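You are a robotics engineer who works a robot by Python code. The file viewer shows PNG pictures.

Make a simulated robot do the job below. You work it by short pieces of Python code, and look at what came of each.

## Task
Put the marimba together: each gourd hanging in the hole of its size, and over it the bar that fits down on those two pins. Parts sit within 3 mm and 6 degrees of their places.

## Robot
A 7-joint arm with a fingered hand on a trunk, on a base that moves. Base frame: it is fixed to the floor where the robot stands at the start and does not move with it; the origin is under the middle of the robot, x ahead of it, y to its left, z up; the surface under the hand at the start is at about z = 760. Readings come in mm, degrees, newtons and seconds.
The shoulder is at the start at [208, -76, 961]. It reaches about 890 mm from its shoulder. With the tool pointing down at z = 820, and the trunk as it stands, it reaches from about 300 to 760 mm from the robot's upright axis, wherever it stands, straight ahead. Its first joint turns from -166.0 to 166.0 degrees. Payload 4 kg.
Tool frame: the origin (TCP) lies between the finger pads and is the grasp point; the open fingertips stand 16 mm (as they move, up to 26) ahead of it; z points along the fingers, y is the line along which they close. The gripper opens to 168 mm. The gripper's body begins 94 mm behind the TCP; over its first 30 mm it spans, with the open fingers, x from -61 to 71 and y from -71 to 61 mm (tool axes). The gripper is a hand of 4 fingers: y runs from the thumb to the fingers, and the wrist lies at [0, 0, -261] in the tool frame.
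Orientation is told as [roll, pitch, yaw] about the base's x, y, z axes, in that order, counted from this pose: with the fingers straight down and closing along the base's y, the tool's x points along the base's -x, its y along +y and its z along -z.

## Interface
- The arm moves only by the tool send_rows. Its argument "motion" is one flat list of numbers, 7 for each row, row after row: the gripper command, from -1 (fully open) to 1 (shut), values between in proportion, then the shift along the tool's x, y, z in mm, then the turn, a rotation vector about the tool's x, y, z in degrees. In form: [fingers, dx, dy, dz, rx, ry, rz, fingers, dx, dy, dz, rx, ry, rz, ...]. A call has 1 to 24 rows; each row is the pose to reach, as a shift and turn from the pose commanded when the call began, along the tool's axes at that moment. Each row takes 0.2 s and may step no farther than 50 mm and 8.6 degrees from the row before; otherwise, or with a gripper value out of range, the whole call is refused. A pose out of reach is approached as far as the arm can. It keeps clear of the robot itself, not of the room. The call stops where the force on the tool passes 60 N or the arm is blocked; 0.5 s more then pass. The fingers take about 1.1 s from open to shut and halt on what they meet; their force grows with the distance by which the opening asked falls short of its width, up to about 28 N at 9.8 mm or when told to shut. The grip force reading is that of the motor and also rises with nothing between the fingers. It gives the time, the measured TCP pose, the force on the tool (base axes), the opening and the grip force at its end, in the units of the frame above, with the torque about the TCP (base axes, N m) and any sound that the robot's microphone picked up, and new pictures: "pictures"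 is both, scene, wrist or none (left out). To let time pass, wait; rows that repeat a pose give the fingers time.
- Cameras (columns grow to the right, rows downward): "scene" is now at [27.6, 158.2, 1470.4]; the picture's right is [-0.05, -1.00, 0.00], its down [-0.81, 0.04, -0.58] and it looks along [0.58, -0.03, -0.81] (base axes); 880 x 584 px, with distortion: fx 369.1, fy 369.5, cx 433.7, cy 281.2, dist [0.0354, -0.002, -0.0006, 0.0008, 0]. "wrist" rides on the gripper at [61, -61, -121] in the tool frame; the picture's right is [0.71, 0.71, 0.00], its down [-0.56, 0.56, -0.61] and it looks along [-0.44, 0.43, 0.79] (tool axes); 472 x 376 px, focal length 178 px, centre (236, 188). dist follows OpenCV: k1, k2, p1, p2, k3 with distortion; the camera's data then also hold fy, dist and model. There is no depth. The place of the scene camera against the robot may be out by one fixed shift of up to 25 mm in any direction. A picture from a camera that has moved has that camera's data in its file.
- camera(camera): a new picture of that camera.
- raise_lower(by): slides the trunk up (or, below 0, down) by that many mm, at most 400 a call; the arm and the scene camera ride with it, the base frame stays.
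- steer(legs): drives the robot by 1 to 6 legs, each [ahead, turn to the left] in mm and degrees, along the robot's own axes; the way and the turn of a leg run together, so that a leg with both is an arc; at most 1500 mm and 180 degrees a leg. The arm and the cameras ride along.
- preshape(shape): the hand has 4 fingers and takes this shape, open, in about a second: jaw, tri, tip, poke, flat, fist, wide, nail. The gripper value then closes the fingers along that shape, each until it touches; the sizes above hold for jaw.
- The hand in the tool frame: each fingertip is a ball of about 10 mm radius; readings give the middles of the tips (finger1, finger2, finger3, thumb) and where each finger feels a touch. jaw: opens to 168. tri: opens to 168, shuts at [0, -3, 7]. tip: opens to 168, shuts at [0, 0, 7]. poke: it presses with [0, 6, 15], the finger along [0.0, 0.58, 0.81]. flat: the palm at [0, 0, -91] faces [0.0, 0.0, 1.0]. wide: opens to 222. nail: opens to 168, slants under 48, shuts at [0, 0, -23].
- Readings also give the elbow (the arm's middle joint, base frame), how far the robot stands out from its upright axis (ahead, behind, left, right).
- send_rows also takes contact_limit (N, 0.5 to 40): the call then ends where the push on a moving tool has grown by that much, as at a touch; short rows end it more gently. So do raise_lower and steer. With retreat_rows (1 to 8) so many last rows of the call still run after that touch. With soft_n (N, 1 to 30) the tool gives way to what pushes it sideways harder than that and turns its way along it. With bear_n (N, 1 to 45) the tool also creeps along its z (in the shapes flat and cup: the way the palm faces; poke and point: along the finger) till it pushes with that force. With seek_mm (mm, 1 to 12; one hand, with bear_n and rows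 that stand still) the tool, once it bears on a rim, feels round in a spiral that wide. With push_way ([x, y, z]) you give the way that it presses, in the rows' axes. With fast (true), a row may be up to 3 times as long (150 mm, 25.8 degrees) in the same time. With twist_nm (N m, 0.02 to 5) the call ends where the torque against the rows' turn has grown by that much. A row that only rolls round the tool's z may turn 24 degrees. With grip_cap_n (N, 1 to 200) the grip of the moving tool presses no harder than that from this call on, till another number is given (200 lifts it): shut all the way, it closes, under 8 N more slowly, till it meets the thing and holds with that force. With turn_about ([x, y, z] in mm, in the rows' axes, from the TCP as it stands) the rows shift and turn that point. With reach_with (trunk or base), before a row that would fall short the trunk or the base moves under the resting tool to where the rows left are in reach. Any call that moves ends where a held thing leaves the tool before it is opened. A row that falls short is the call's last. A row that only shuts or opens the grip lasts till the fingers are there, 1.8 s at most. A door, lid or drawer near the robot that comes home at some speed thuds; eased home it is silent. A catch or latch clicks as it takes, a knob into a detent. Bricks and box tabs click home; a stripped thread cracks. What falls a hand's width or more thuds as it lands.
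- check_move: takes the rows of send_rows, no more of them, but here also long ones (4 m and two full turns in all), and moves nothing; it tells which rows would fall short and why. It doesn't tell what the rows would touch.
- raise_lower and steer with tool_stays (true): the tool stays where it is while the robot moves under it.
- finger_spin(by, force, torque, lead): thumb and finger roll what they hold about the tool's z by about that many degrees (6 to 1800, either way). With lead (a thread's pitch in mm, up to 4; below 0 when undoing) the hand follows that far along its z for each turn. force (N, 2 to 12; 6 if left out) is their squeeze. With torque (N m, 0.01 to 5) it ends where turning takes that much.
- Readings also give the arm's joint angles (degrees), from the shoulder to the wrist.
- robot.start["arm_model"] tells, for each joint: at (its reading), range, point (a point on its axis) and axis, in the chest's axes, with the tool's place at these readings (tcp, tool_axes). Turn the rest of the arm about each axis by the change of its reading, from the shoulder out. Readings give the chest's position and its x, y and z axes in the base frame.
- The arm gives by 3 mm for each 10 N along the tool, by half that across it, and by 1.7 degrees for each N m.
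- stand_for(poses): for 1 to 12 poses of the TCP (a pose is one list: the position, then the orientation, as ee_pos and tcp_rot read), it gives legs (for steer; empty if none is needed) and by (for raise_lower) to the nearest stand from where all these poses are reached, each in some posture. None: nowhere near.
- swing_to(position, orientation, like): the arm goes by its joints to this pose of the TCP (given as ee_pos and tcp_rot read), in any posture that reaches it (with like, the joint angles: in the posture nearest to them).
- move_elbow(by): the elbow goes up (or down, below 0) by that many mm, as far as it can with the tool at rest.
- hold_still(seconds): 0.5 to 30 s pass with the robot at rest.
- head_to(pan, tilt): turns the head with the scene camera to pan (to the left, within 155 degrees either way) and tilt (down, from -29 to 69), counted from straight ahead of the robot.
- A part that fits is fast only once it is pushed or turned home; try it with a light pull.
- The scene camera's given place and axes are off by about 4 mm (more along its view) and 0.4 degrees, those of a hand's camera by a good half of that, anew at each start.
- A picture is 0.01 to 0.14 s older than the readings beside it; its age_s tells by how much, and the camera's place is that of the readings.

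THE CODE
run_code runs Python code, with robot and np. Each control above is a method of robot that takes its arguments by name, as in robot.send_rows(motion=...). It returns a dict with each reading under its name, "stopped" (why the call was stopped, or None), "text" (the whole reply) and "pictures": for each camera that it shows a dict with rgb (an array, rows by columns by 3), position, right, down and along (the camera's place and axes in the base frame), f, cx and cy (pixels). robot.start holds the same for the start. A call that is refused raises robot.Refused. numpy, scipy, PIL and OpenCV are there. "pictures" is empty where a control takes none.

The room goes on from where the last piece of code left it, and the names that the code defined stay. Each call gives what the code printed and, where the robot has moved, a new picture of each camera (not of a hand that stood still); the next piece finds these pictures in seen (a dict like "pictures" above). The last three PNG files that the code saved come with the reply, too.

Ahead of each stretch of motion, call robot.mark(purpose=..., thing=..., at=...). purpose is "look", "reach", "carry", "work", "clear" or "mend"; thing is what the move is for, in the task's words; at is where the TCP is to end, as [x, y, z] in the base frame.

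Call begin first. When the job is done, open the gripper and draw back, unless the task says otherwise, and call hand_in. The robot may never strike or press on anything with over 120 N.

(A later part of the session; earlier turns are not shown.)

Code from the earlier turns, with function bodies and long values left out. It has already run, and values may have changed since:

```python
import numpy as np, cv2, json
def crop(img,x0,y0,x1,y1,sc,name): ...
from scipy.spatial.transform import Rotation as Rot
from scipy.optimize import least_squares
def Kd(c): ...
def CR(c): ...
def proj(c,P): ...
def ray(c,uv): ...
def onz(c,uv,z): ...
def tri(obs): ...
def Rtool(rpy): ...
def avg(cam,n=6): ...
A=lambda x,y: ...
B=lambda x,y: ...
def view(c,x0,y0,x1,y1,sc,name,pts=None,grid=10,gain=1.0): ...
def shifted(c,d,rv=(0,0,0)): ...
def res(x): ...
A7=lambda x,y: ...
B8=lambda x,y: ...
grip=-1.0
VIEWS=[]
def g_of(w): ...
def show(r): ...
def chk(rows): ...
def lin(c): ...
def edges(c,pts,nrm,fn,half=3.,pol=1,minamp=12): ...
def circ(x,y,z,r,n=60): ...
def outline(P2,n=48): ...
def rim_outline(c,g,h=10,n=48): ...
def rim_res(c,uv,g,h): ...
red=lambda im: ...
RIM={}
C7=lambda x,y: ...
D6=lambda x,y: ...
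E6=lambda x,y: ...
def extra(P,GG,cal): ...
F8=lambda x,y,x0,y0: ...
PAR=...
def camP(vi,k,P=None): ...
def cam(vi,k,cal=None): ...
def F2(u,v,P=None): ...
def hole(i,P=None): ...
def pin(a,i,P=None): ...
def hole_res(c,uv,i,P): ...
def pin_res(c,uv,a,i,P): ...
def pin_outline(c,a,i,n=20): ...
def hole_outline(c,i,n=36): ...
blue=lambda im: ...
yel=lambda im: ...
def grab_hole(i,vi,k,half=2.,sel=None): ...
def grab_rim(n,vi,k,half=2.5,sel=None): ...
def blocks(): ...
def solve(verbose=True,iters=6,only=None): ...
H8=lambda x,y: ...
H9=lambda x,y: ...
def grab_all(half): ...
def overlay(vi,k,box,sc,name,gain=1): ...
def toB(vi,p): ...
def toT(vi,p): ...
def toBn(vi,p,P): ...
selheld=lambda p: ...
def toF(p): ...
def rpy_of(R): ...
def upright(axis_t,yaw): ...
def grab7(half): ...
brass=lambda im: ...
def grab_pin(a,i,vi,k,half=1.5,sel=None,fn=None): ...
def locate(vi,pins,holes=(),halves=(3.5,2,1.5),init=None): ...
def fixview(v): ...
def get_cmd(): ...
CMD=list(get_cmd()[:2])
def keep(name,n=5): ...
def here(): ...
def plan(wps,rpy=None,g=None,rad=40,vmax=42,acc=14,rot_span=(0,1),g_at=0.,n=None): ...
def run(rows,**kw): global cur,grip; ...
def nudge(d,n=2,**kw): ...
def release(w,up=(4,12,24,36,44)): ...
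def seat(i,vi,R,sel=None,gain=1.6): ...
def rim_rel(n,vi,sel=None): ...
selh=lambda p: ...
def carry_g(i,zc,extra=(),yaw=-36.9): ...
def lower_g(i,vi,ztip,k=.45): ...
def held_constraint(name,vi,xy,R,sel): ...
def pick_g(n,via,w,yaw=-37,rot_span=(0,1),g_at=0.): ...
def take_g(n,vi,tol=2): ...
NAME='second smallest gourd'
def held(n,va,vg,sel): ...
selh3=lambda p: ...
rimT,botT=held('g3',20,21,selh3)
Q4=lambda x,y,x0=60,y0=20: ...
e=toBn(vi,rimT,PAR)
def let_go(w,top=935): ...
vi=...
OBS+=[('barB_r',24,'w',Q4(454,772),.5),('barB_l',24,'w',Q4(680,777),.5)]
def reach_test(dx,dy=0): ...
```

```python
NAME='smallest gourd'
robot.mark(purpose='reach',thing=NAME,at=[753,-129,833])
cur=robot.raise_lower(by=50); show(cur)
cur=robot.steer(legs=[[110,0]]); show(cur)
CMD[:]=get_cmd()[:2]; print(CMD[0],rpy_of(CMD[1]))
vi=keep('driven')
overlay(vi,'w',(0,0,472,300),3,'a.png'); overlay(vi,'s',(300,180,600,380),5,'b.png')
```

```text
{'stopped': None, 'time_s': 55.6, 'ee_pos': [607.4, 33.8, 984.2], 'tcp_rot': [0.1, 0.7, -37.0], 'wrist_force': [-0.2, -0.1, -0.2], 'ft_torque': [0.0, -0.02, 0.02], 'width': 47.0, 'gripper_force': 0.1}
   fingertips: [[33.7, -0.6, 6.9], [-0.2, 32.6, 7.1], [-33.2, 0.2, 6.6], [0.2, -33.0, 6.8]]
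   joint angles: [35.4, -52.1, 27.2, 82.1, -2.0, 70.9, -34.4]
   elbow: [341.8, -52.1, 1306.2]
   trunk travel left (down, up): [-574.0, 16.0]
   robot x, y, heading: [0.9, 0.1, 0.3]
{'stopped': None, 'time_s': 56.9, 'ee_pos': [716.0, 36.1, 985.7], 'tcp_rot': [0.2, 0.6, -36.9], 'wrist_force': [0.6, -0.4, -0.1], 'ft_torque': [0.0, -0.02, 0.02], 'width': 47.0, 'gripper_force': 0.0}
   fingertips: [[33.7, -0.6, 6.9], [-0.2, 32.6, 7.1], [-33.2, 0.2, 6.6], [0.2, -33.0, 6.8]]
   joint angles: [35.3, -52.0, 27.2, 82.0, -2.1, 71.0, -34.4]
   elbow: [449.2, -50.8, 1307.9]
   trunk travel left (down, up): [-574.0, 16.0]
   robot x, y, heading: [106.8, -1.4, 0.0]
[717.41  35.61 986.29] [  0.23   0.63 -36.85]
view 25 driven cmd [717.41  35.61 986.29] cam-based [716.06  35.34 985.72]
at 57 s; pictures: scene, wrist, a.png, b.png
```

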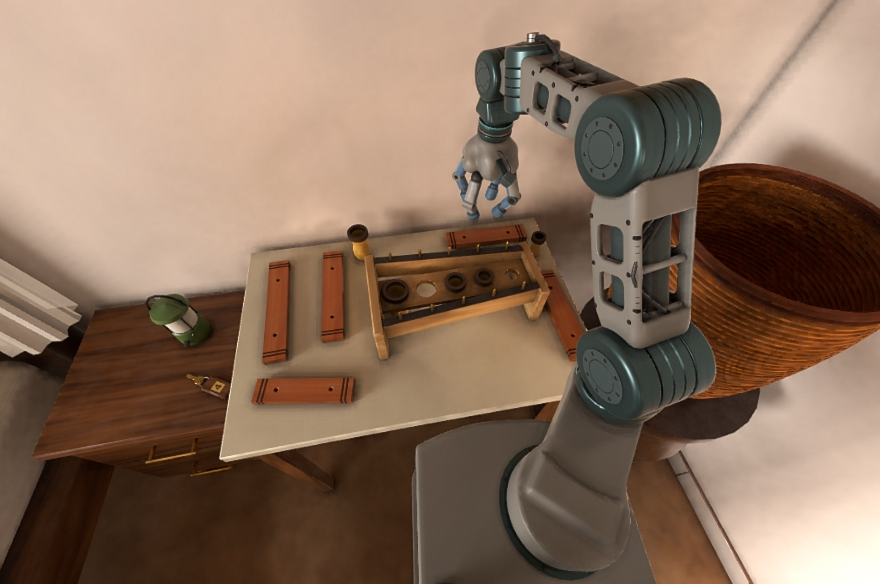

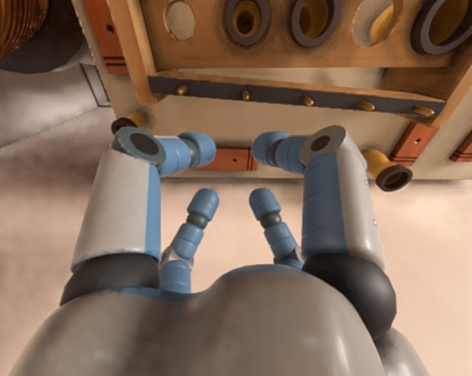

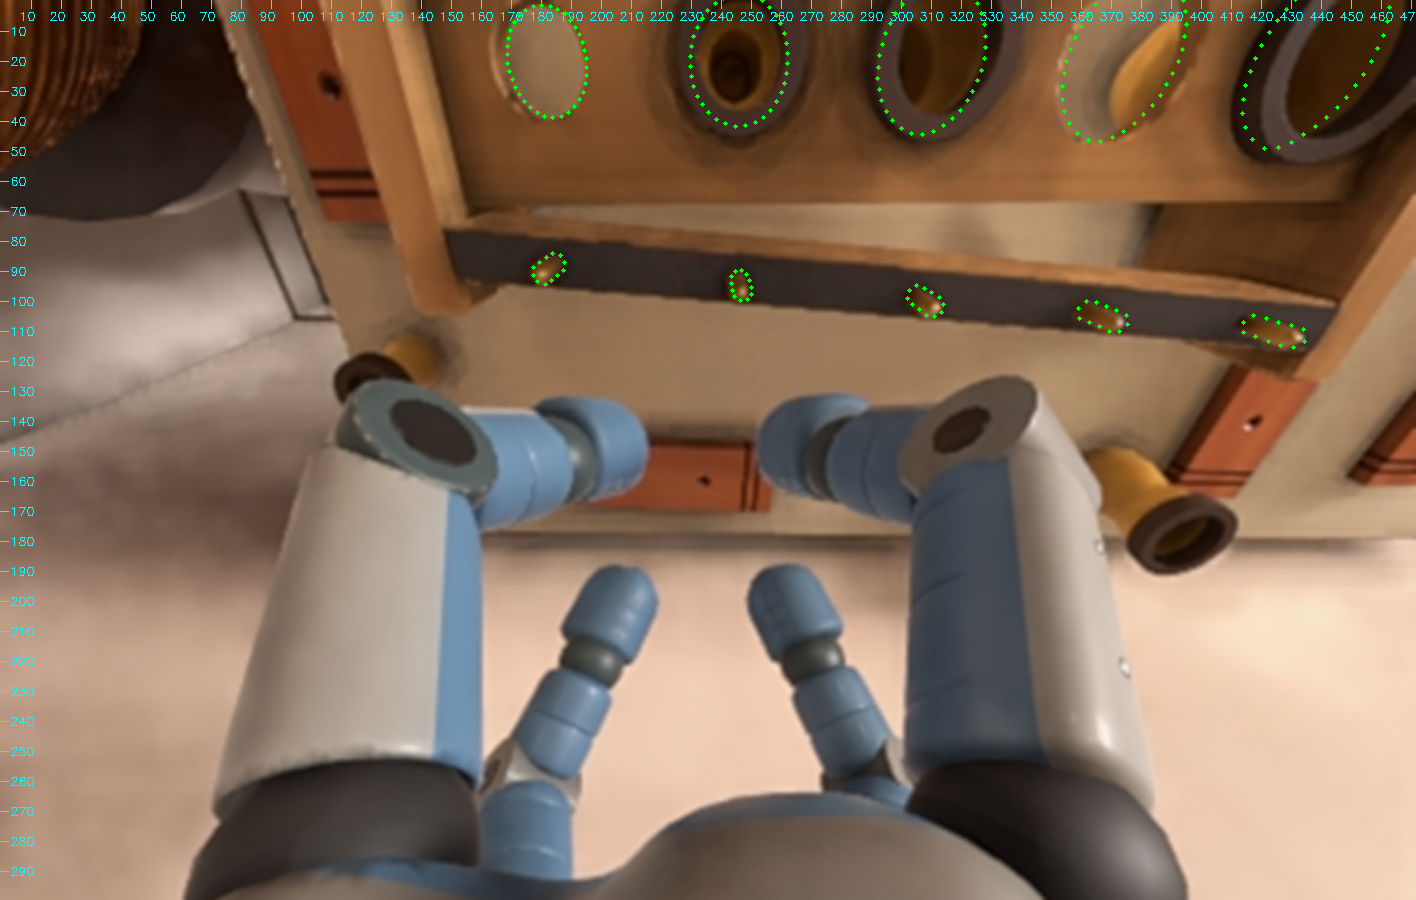

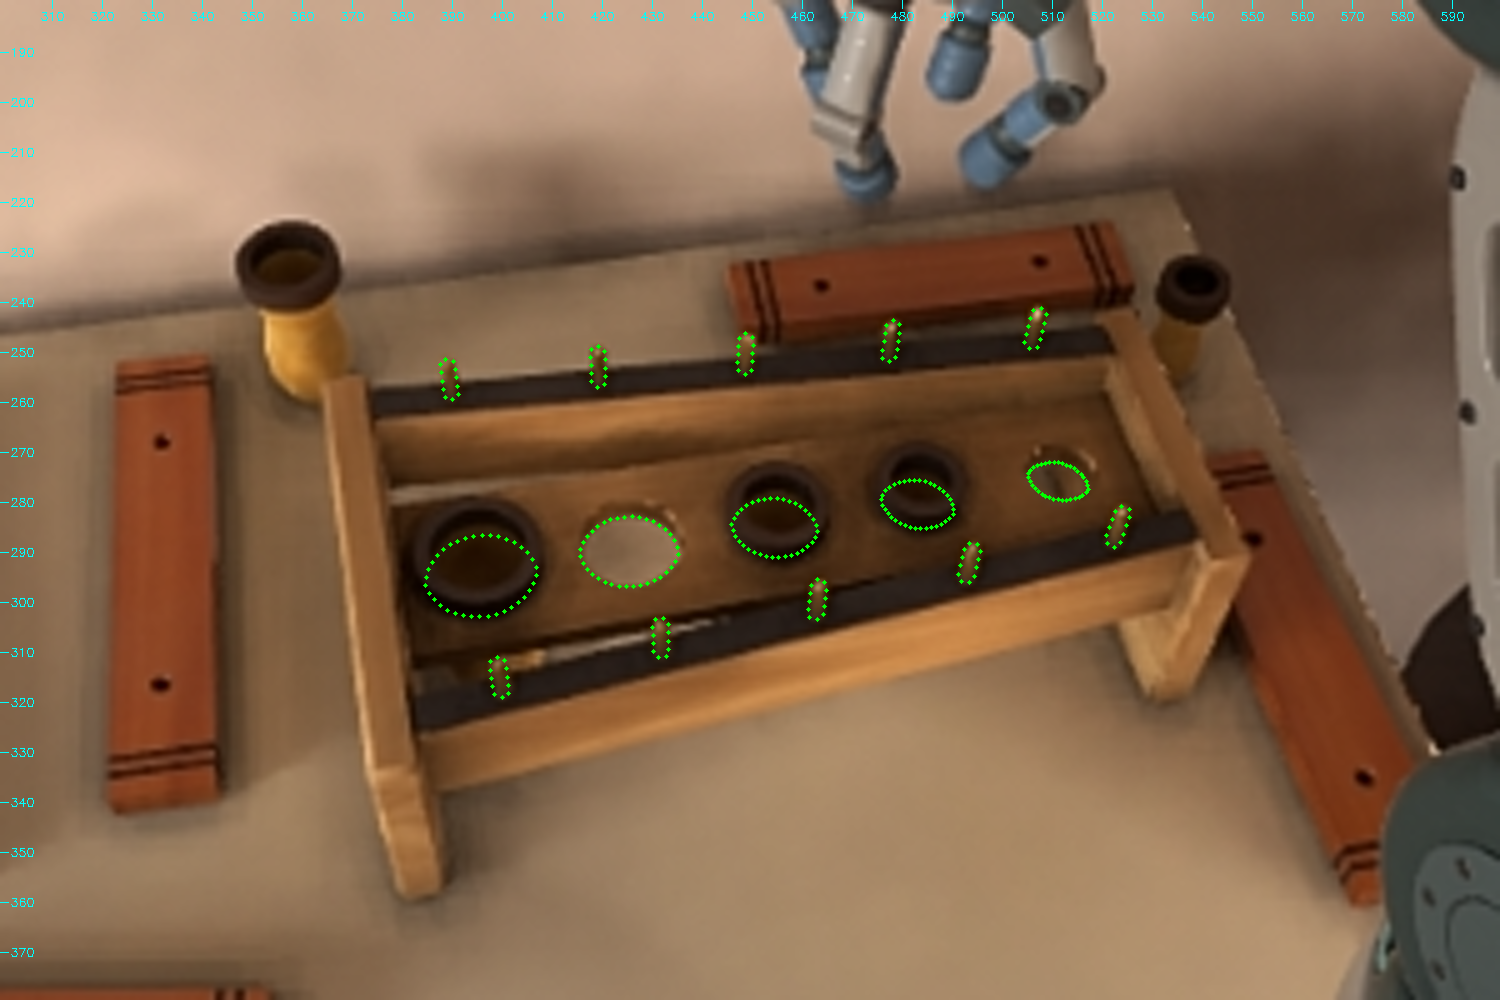

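```python
Q3=lambda x,y:((x+.5)/3-.5,(y+.5)/3-.5); Q5=lambda x,y,x0=300,y0=180:((x+.5)/5-.5+x0,(y+.5)/5-.5+y0)
def dark_blob(c,uv,r=4):
    im=lin(c)[...,0]; u=np.array(uv,float)
    for it in range(3):
        x0,y0=np.round(u).astype(int); ys,xs=np.mgrid[y0-r-1:y0+r+2,x0-r-1:x0+r+2]; pa=im[ys,xs]; dd=np.hypot(xs-u[0],ys-u[1])
        bg=np.median(pa[(dd>r-.5)&(dd<r+1.2)]); w=np.clip(bg*.85-pa,0,None)*(dd<=r); u=np.array([(w*xs).sum(),(w*ys).sum()])/w.sum()
    return u
c=cam(25,'s')
for n,uv in [('barL2_far',Q5(162,442)),('barL2_near',Q5(160,685)),('barB_l',Q5(822,286)),('barB_r',Q5(1040,261)),('barR_far',Q5(1252,539)),('barR_near',Q5(1364,778)),('barL_near',(272.5,338)),('barL_far',(278,283)),('barFront_l',(275.5,390)),('barFront_r',(331,389))]:
    u=dark_blob(c,uv,3); OBS.append((n,25,'s',u,.4)); print(n,u,np.array(uv))
OBS+=[('barL_far',0,'s',dark_blob(cam(0,'s'),A(233,300),3),.4),('barR_far',1,'s',dark_blob(cam(1,'s'),D6(1230,427),3),.4),('barR_far',25,'w',Q3(329,85),.7),('barB_l',25,'w',Q3(705,481),.4),('barL2_far',25,'w',Q3(1253,422),.6)]
for h in (2.5,1.5):
    for i in range(5): grab_pin('f',i,25,'w',h)
    grab_hole(4,25,'w',h,sel=lambda p:p[:,1]>4); grab_hole(1,25,'s',h)
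    grab_rim('g4',25,'w',h+1); grab_rim('g4',25,'s',h); grab_rim('g5',25,'s',h); grab_rim('g5',25,'w',h,sel=lambda p:(p[:,1]<126)|(p[:,0]<114))
    solve(h<2)
c=cam(25,'w')
print('far table edge',onz(c,[Q3(500,534),Q3(900,535),Q3(1400,538)],760),toF(onz(c,[Q3(500,534),Q3(900,535),Q3(1400,538)],760)))
view(c,0,50,130,170,8,'a.png',gain=1.4); view(cam(25,'s'),480,0,880,584,2,'b.png',grid=20,gain=1.3)
```

```text
barL2_far [331.86 268.07] [332. 268.]
barL2_near [331.62 316.52] [331.6 316.6]
barB_l [463.85 236.73] [464.  236.8]
barB_r [507.49 231.87] [507.6 231.8]
barR_far [550.26 287.3 ] [550.  287.4]
barR_near [572.32 335.25] [572.4 335.2]
barL_near [274.36 334.8 ] [272.5 338. ]
barL_far [277.58 279.83] [278 283]
barFront_l [275.38 389.64] [275.5 390. ]
barFront_r [330.17 388.96] [331 389]
c1 [ 586.75  230.48 1033.12   27.34] +- [0.6 0.5 1.3 0.2]
c2 [596.38 101.04 956.09  22.54] +- [0.5 0.5 1.3 0.2]
cs [-6.92 16.9   9.71 -0.34 -0.09 -0.13] +- [1.5 1.7 1.7 0.1 0.1 0.1]
cw [ 0.6   2.5   1.87 -0.1  -0.07  0.1 ] +- [0.6 0.6 0.7 0.1 0.1 0.1]
fr [597.44  99.2    8.3   66.06] +- [0.8 0.5 0.1 0.1]
fz [860.05  10.39 886.46 905.98   3.19] +- [0.6 0.5 0.7 0.7 0. ]
g1 [401.21 119.99 864.09  27.45] +- [0.9 0.5 1.4 0.2]
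g1b [427.81  99.26 864.09  27.5 ] +- [1.1 0.6 1.4 0.3]
g2 [405.84  34.61 847.72  22.61] +- [0.8 0.6 1.2 0.2]
g3 [429.94 -60.46 840.03  20.08] +- [0.9 0.6 1.1 0.2]
g4 [770.26 326.66 855.61  24.66] +- [1.2 0.9 1.1 0.2]
g5 [ 754.4  -130.44  831.73   17.34] +- [1.3 1.1 1.4 0.3]
hr [24.8  22.24 19.68 17.14 14.62] +- [0.2 0.2 0.2 0.2 0.2]
p_barB_l [811.41  51.3  776.34] +- [1.4 0.9 1.2]
p_barB_r [823.13 -72.09 776.32] +- [1.7 1.1 1.3]
p_barFront_l [409.13 481.34 776.33] +- [1.2 1.3 1.2]
p_barFront_r [403.93 369.74 776.34] +- [1.1 1.1 1.2]
p_barL2_far [720.53 400.1  776.26] +- [1.3 1.2 1.2]
p_barL2_near [576.63 385.34 776.3 ] +- [1.1 1.  1.2]
p_barL_far [689.22 530.35 776.31] +- [1.7 1.5 1.3]
p_barL_near [535.81 508.21 776.3 ] +- [1.3 1.4 1.2]
p_barR_far [ 632.76 -145.56  776.37] +- [1.2 1.1 1.2]
p_barR_near [ 500.1  -164.18  776.33] +- [1.3 1.1 1.3]
p_endbot_near [467.32 269.01 767.14] +- [2.5 2.  4.3]
p_endtop_far [676.56 301.12 871.71] +- [6.  2.4 6.1]
p_endtop_near [467.71 269.45 882.37] +- [2.2 1.7 3.2]
p_tablecorner [800.69 627.71 753.37] +- [8.3 6.  8. ]
rh [12.61] +- [0.4]
sp [155.37 144.32 133.33 122.36 111.4 ] +- [0.4 0.3 0.3 0.3 0.3]
{('n1top', 1, 'w'): 0.8, ('n3top', 6, 'w'): 0.7, ('n4top', 6, 'w'): 0.6, ('n5top', 6, 'w'): 0.6, ('rim', 'g5', 6, 'w'): 0.7, ('pin', 'f', 0, 8, 'w'): 0.9, ('pin', 'n', 2, 11, 'w'): 0.6, ('tips',): 1.5}
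far table edge [[887.64 -98.75 760.  ]
 [847.39 211.21 760.  ]
 [797.13 611.45 760.  ]] [[ 258.58 -237.77]
 [ 263.5    74.75]
 [ 271.55  478.05]]
at 57 s; pictures: a.png, b.png
```

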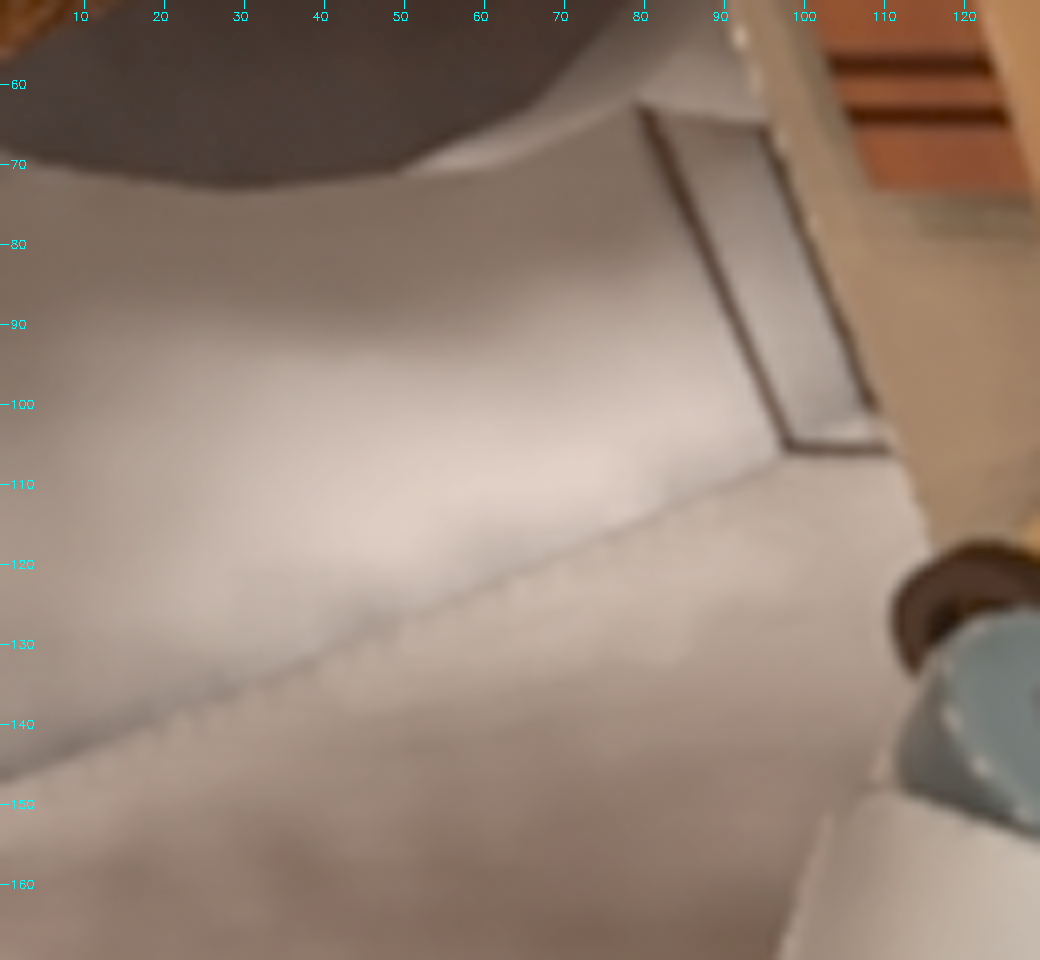

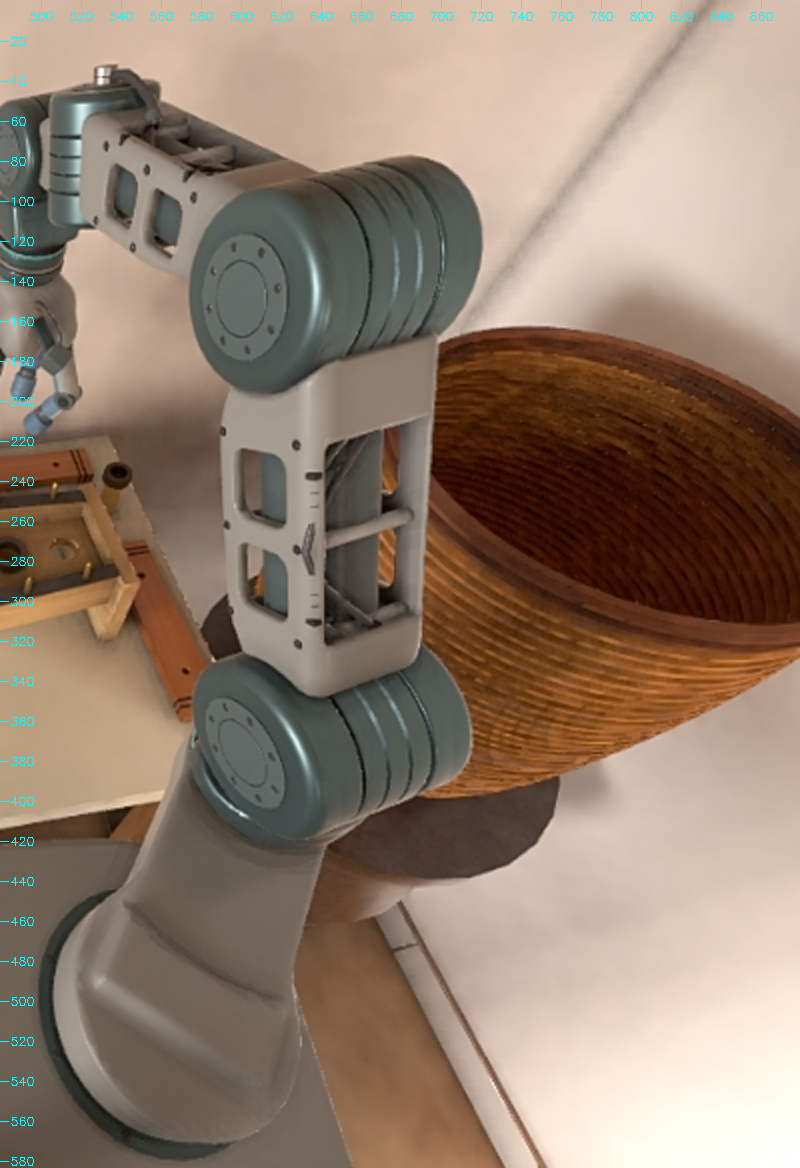

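```python
def vline(obs):
    A_=[];b_=[]
    for c,uv in obs:
        v=ray(c,uv)[0][:2]; n=np.array([-v[1],v[0]])/np.linalg.norm(v); A_.append(n); b_.append(n@c['position'][:2])
    x=np.linalg.lstsq(np.array(A_),np.array(b_),rcond=None)[0]; return x,np.array(A_)@x-b_
obs=[(cam(25,'w'),(2,146.5)),(cam(25,'w'),(60,122.5)),(cam(25,'w'),(97.5,106)),(cam(25,'s'),(830,7)),(cam(25,'s'),(760,98)),(cam(25,'s'),(720,150)),(cam(6,'s'),(787,3)),(cam(6,'s'),(718,106))]
x,e=vline(obs); print('corner',x,e,toF(x))
a=np.radians(7.3); n=np.array([np.cos(a),np.sin(a)]); print('wall beyond table edge',(x-[887.6,-98.75])@n)
top6=[(737,110),(690,115),(664,140),(670,175),(720,215),(800,240),(860,241),(800,122),(870,170)]
top25=[(750,163),(705,170),(700,255),(760,297),(820,318),(870,322),(820,177),(875,205)]
F=least_squares(lambda q:np.r_[np.linalg.norm(onz(cam(6,'s'),top6,q[2])[:,:2]-q[:2],axis=1)-q[3],np.linalg.norm(onz(cam(25,'s'),top25,q[2])[:,:2]-q[:2],axis=1)-q[3]],[500,-450,1100,150]); print('shade top',F.x,np.std(F.fun))
print('shade bottom',onz(cam(25,'s'),[(690,398),(760,390),(640,395)],850))
print('room',onz(cam(25,'w'),[Q3(0,175),Q3(100,120),Q3(140,20)],850))
```

```text
corner [ 969.98 -657.31] [ 0.27 -0.87  1.78 -1.25 -2.68 -4.37  3.3   3.91] [[ 259.42 -802.37]]
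wall beyond table edge 10.741282796386292
shade top [ 547.09 -456.75 1054.13  180.46] 6.24876770687639
shade bottom [[ 328.3  -307.29  850.  ]
 [ 337.89 -439.34  850.  ]
 [ 337.32 -219.8   850.  ]]
room [[ 676.84 -237.86  850.  ]
 [ 654.08 -191.89  850.  ]
 [ 624.34 -164.86  850.  ]]
at 57 s; pictures: none, as the robot has not moved
```

```python
g=PAR['g5']; print(g,toF(g))
vi=pick_g('g5',[[g[0]-4,g[1]+6,965]],72,yaw=-5,rot_span=(0,.75))
view(cam(vi,'w'),100,40,380,280,4,'c.png',pts=rim_outline(cam(vi,'w'),PAR['g5'],PAR['rh'][0])[0])
```

```text
[ 754.4  -130.44  831.73   17.34] [[ 122.16 -249.9 ]]
9
every row is in reach
fingertips at the last pose, as now bent (base frame): [[720.0, -128.0, 863.0], [757.0, -98.0, 863.0], [787.0, -133.0, 864.0], [751.0, -163.0, 863.0]]
{'stopped': None, 'time_s': 59.1, 'ee_pos': [755.7, -130.8, 868.9], 'tcp_rot': [0.0, 0.0, -5.1], 'wrist_force': [-0.1, -0.1, 0.0], 'ft_torque': [0.0, 0.02, -0.03], 'width': 71.0, 'gripper_force': 0.1}
   fingertips: [[46.1, 0.0, 6.6], [-0.4, 46.5, 7.7], [-45.3, 0.0, 7.8], [0.5, -45.5, 7.0]]
   joint angles: [45.4, -43.8, 44.3, 78.2, 0.2, 57.6, -86.4]
   elbow: [492.3, -125.5, 1248.5]
   joints allow a turn about the tool's z of: [270.0, -90.0]
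   trunk travel left (down, up): [-574.0, 16.0]
   robot x, y, heading: [106.6, -1.4, 0.0]
view 26 g5_hi cmd [ 754.4  -130.44  869.73] cam-based [ 755.54 -129.63  868.22]
at 59 s; pictures: scene, wrist, c.png
```

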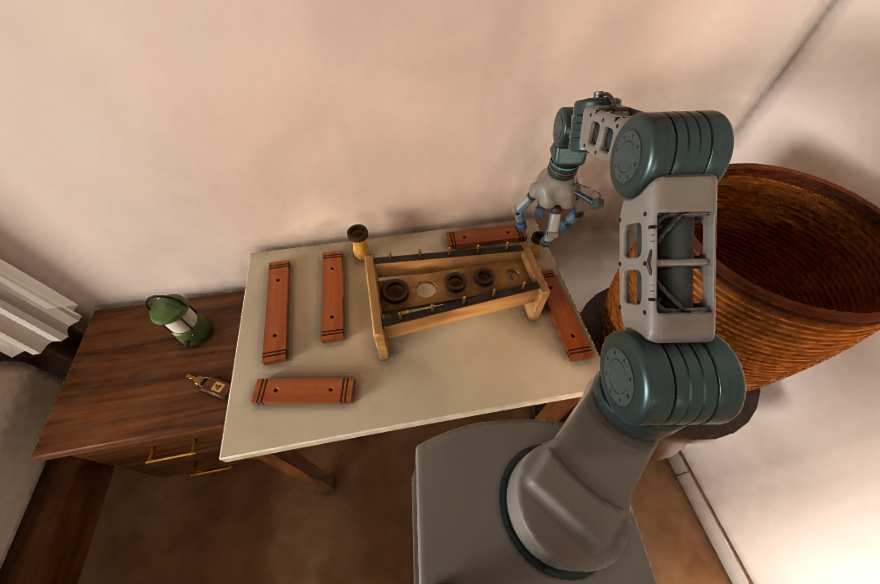

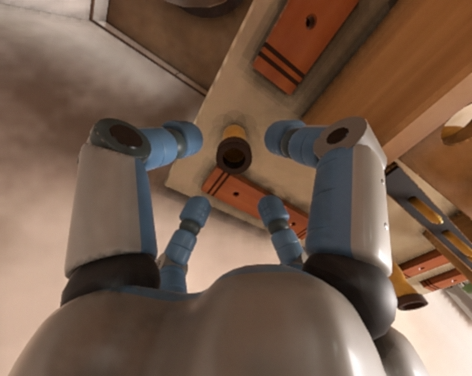

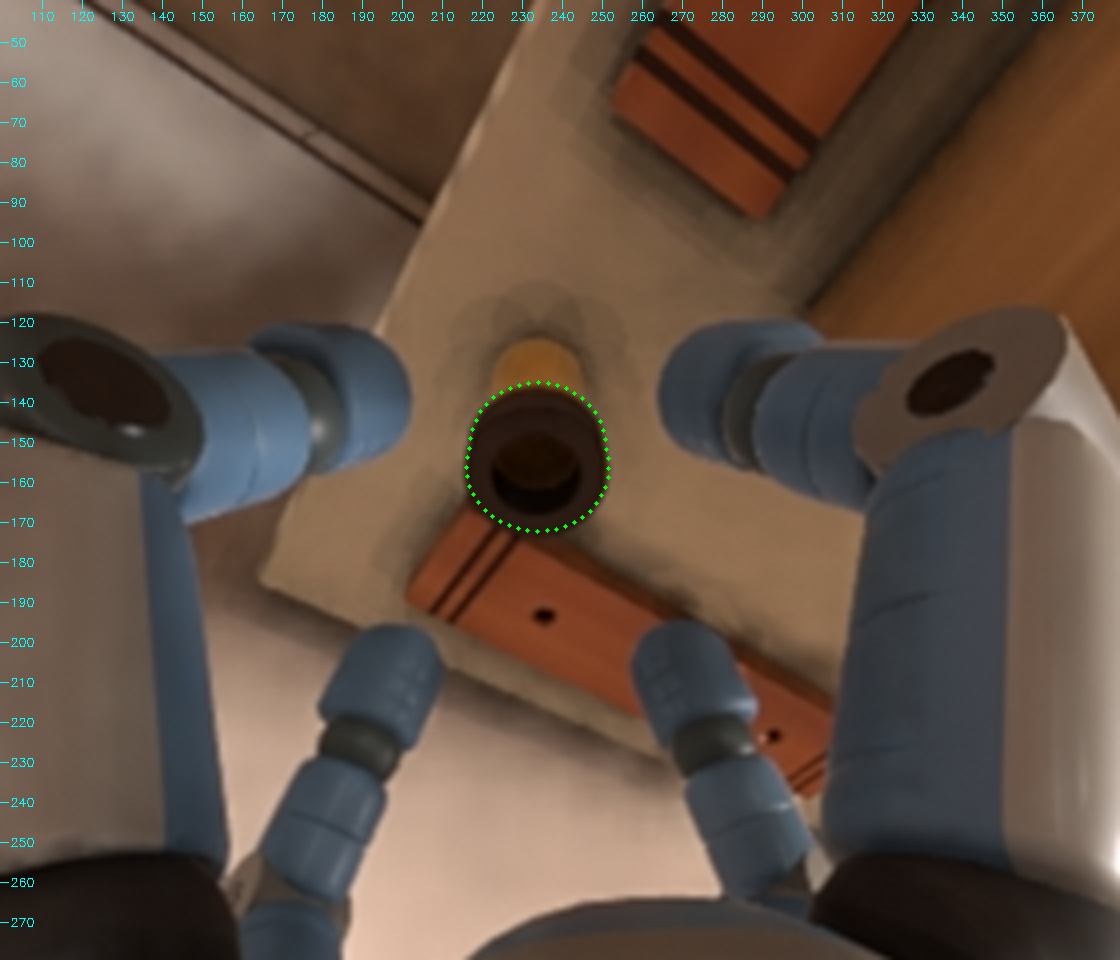

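```python
c=cam(26,'w')
OBS+=[('barB_r',26,'w',dark_blob(c,Q4(544,616,100,40),4),.4),('barB_l',26,'w',Q4(772,736,100,40),.6),('barR_far',26,'w',dark_blob(c,(311,20),9),.8)]
rim_rel('g5',26); solve(False); print(PAR['g5'],PAR['v26w'])
res_=take_g('g5',26); print(res_)
```

```text
g5 fit [ 755.82 -129.89  831.73   17.74] rms 0.17077232062673464 39 model [ 754.4  -130.44  831.73   17.34]
[ 754.88 -130.27  831.72   17.58] [-0.58 -0.25 -0.36 -0.01  0.03  0.01]
g5 fit [ 754.96 -130.22  831.72   17.7 ] rms 0.17816036385200842 39 model [ 754.88 -130.27  831.72   17.58]
[  0.1   -0.3  -36.13]
{'stopped': None, 'time_s': 60.9, 'ee_pos': [754.9, -131.6, 834.9], 'tcp_rot': [0.0, 0.0, -5.1], 'wrist_force': [-0.1, 0.4, -0.3], 'ft_torque': [0.0, 0.0, -0.01], 'width': 71.0, 'gripper_force': 0.0}
   fingertips: [[46.1, 0.0, 6.6], [-0.4, 46.5, 7.7], [-45.3, 0.0, 7.8], [0.5, -45.5, 7.0]]
   joint angles: [48.0, -47.0, 49.3, 77.1, 0.2, 53.6, -85.8]
   elbow: [504.5, -128.3, 1237.9]
   joints allow a turn about the tool's z of: [270.0, -90.0]
   trunk travel left (down, up): [-574.0, 16.0]
   robot x, y, heading: [106.6, -1.4, 0.0]
view 27 g5_at cmd [ 754.5  -130.74  834.59] cam-based [ 753.35 -130.32  833.07]
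g5 fit [ 753.97 -130.43  831.72   17.68] rms 0.13449840518987533 45 model [ 754.88 -130.27  831.72   17.58]
[ 0.62 -0.12 -1.35]
{'stopped': None, 'time_s': 62.8, 'ee_pos': [754.8, -131.6, 835.1], 'tcp_rot': [0.0, 0.0, -5.1], 'wrist_force': [0.5, 0.8, -1.0], 'ft_torque': [-0.02, 0.01, -0.05], 'width': 31.6, 'gripper_force': 4.5}
   mean force: [0.16, 0.14, 0.12]
   fingertips: [[25.0, -0.5, 6.4], [0.4, 27.4, 6.5], [-27.2, -0.4, 7.1], [0.2, -24.4, 7.2]]
   touch: [[16.9, 0.6, 6.8], [-1.6, 18.4, 7.6], [-17.6, -1.1, 7.2], [1.5, -15.9, 7.5]]
   joint angles: [48.0, -47.0, 49.3, 77.1, 0.2, 53.6, -85.8]
   elbow: [504.5, -128.3, 1237.9]
   joints allow a turn about the tool's z of: [270.0, -90.0]
   trunk travel left (down, up): [-574.0, 16.0]
   robot x, y, heading: [106.6, -1.4, 0.0]
view 28 g5_grip cmd [ 754.5  -130.74  834.59] cam-based [ 753.25 -130.32  833.26]
(27, 28)
at 63 s; pictures: scene, wrist, a.png, b.png
```

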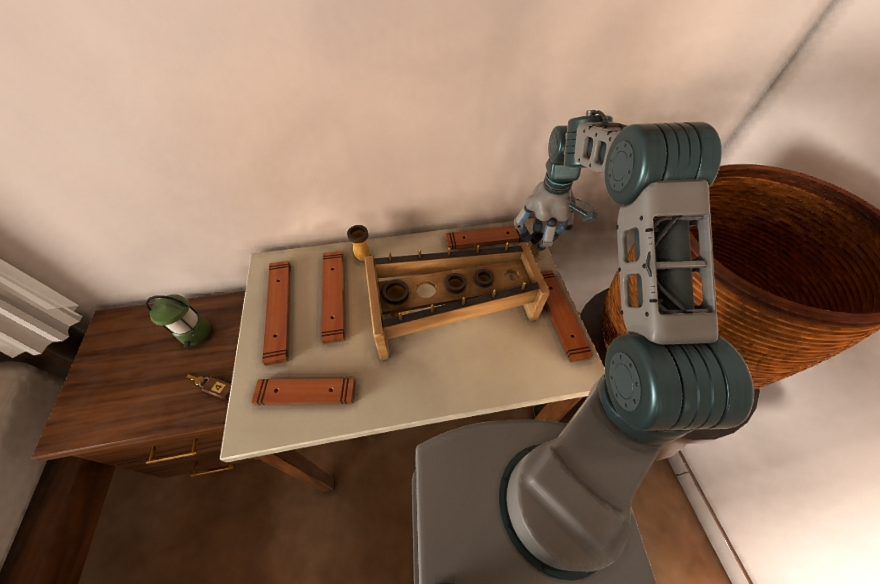

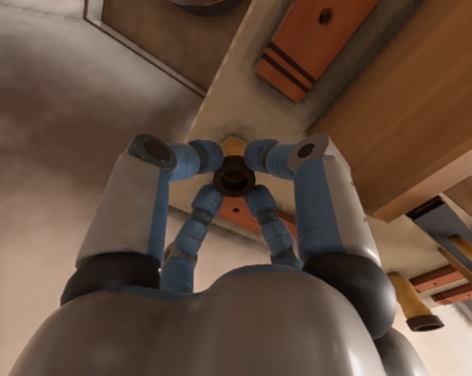

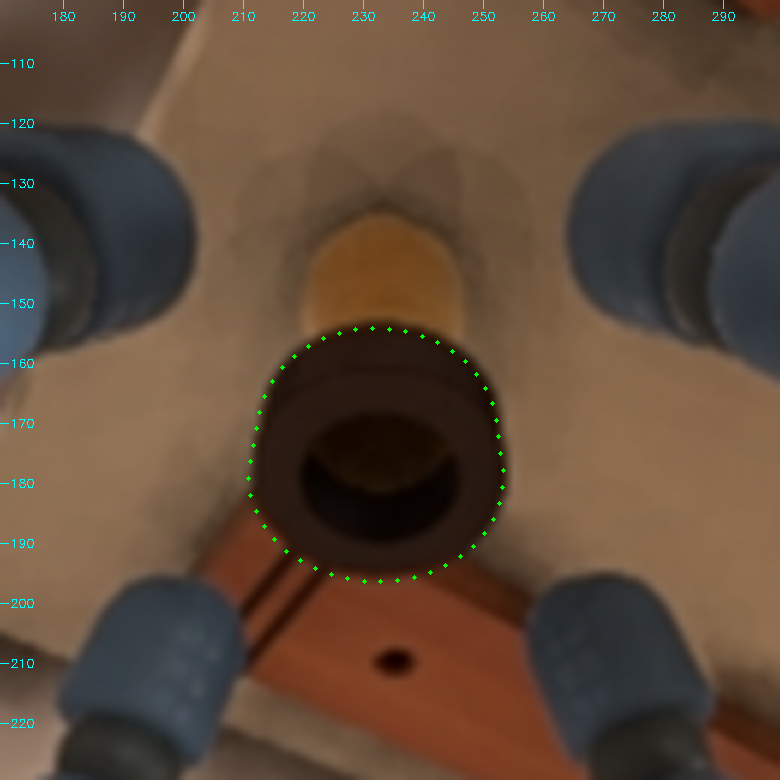

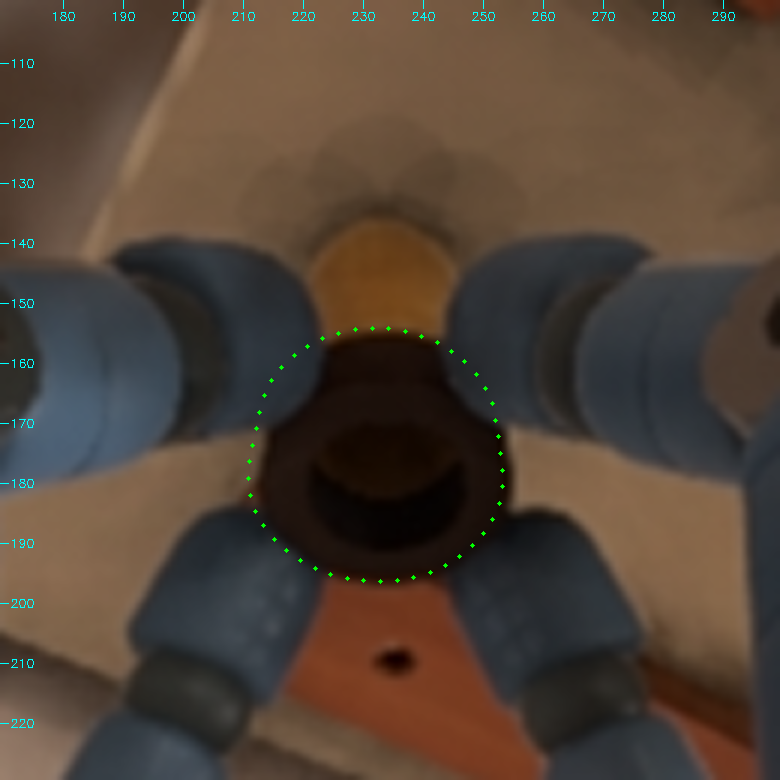

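```python
selh5=lambda p:((p[:,1]<159)&(np.abs(p[:,0]-233.5)<9))|((p[:,1]>173)&(p[:,1]<182))|((p[:,1]>190)&(np.abs(p[:,0]-233.5)<8))
rimT,botT=held('g5',27,28,selh5)
run(carry_g(4,1003)); vi=keep('g5_near')
locate(vi,[('n',i,None) for i in range(2,5)],[(4,lambda p:p[:,1]<132)])
print('rim',toBn(vi,rimT,PAR),'bot',toBn(vi,botT,PAR),'hole',hole(4))
overlay(vi,'w',(60,20,410,230),4,'a.png')
```

```text
g5 fit [ 753.97 -130.43  831.72   17.68] rms 0.13449840518987533 45 model [ 754.88 -130.27  831.72   17.58]
tmp fit [ 754.42 -128.82  831.72   17.64] rms 0.12889536813967797 19 model [ 754.88 -130.27  831.72   17.58]
rimT [-1.03  1.61  1.54] botT [-0.66 -0.05 72.57]
14
every row is in reach
fingertips at the last pose, as now bent (base frame): [[595.0, -17.0, 934.0], [631.0, -10.0, 935.0], [636.0, -48.0, 935.0], [600.0, -52.0, 934.0]]
{'stopped': None, 'time_s': 66.1, 'ee_pos': [614.0, -32.3, 942.6], 'tcp_rot': [1.1, -0.3, -37.0], 'wrist_force': [-0.2, 0.1, 0.2], 'ft_torque': [0.0, -0.01, -0.01], 'width': 30.5, 'gripper_force': 4.9}
   fingertips: [[23.9, 0.0, 6.4], [0.6, 26.3, 7.0], [-25.7, 0.6, 5.9], [0.3, -23.7, 7.5]]
   touch: [[15.9, 0.7, 6.1], [-0.8, 18.9, 7.3], [-18.9, -1.2, 6.4], [1.0, -15.3, 6.4]]
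   joint angles: [49.0, -63.7, 12.0, 113.2, -0.8, 53.8, -37.6]
   elbow: [365.2, -103.2, 1340.6]
   joints allow a turn about the tool's z of: [220.0, -130.0]
   trunk travel left (down, up): [-574.0, 16.0]
   robot x, y, heading: [106.6, -1.4, 0.0]
view 29 g5_near cmd [614.89 -32.11 941.64] cam-based [615.83 -32.45 941.64]
pose error [-1.11  0.56 -0.5   0.    0.01  0.  ]
rim [616.48 -31.19 939.64] bot [616.31 -31.35 868.59] hole [616.7  -31.43]
at 66 s; pictures: scene, wrist, a.png
```

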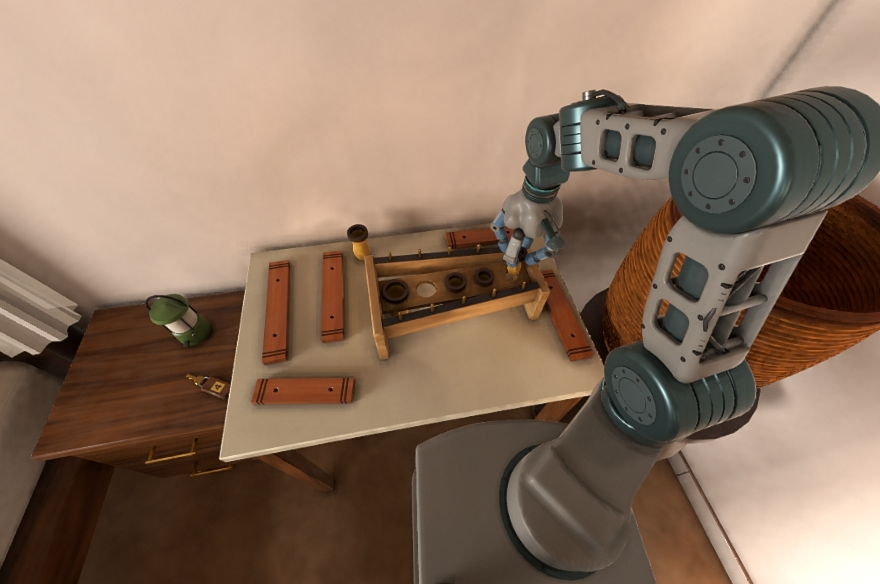

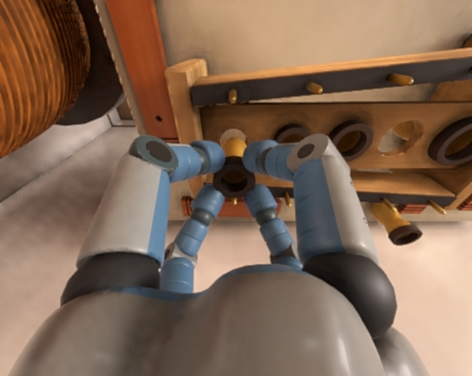

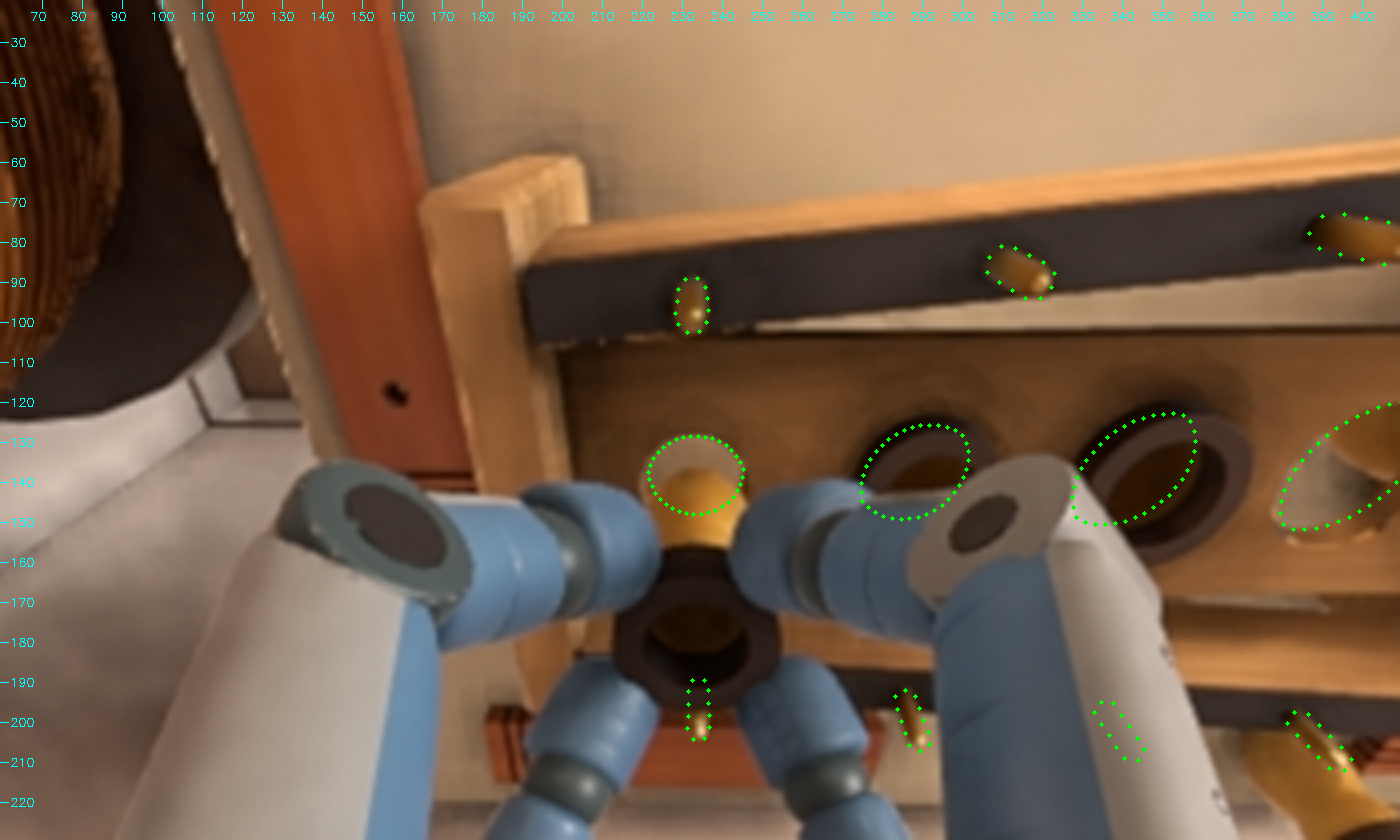

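```python
c=cam(29,'w'); print('end inner',toF(onz(c,[Q4(503,214),Q4(541,470)],885)),'outer',toF(onz(c,[Q4(421,210),Q4(478,480)],885)))
OBS+=[('barR_far',29,'w',dark_blob(c,Q4(397,394),5),.5)]
lower_g(4,29,873); vi=keep('g5_in')
locate(vi,[('n',i,None) for i in (3,4)])
e=toBn(vi,rimT,PAR); print('rim',e,'hole',hole(4))
if np.linalg.norm(e[:2]-hole(4))<1.5 and e[2]<884:
    let_go(41); vi=keep('g5_done')
    locate(vi,[('n',i,None) for i in range(2,5)])
    seat(4,vi,17.5,sel=lambda p:(np.abs(p[:,0]-233)<12))
overlay(vi,'w',(60,20,410,250),4,'b.png')
```

```text
end inner [[ -70.44 -170.72]
 [ -15.45 -171.17]] outer [[ -71.23 -187.33]
 [ -12.94 -187.66]]
{'stopped': None, 'time_s': 69.0, 'ee_pos': [614.4, -32.9, 879.5], 'tcp_rot': [1.1, -0.2, -36.8], 'wrist_force': [-0.1, 0.9, -1.0], 'ft_torque': [-0.01, -0.04, 0.0], 'width': 30.3, 'gripper_force': 4.9}
   fingertips: [[23.9, 0.0, 6.4], [0.6, 26.3, 7.0], [-25.7, 0.6, 5.9], [0.3, -23.7, 7.5]]
   touch: [[16.5, 1.2, 6.2], [-1.4, 18.8, 7.0], [-19.1, -0.7, 5.6], [1.2, -16.5, 7.5]]
   joint angles: [49.0, -63.6, 19.5, 117.4, -0.7, 42.1, -37.9]
   elbow: [395.2, -94.7, 1324.2]
   joints allow a turn about the tool's z of: [220.0, -130.0]
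   trunk travel left (down, up): [-574.0, 16.0]
   robot x, y, heading: [106.7, -1.4, 0.0]
view 30 g5_in cmd [614.98 -32.22 880.7 ] cam-based [613.06 -33.32 878.51]
pose error [ 0.88  0.78  0.14 -0.01 -0.01  0.06]
rim [615.79 -31.89 877.14] hole [616.7  -31.43]
{'stopped': None, 'time_s': 71.2, 'ee_pos': [612.9, -32.5, 934.1], 'tcp_rot': [1.2, -0.3, -36.8], 'wrist_force': [0.2, 0.1, 0.2], 'ft_torque': [-0.02, 0.0, 0.03], 'width': 41.4, 'gripper_force': 0.1}
   fingertips: [[29.9, -0.5, 6.3], [-0.1, 29.7, 7.4], [-29.7, -0.2, 6.9], [0.9, -29.7, 7.4]]
   joint angles: [48.1, -62.7, 12.3, 114.8, -0.8, 51.8, -37.9]
   elbow: [369.1, -100.5, 1338.8]
   joints allow a turn about the tool's z of: [220.0, -130.0]
   trunk travel left (down, up): [-574.0, 16.0]
   robot x, y, heading: [106.6, -1.4, 0.0]
view 31 g5_done cmd [614.98 -32.22 935.  ] cam-based [614.4  -31.44 932.96]
pose error [-0.63 -0.53 -0.5  -0.03  0.01 -0.03]
seat 4 offset [ 0.1 -0.7] rms 0.34809741052895504 mean 0.5676153308663976 21
at 71 s; pictures: scene, wrist, a.png, b.png
```

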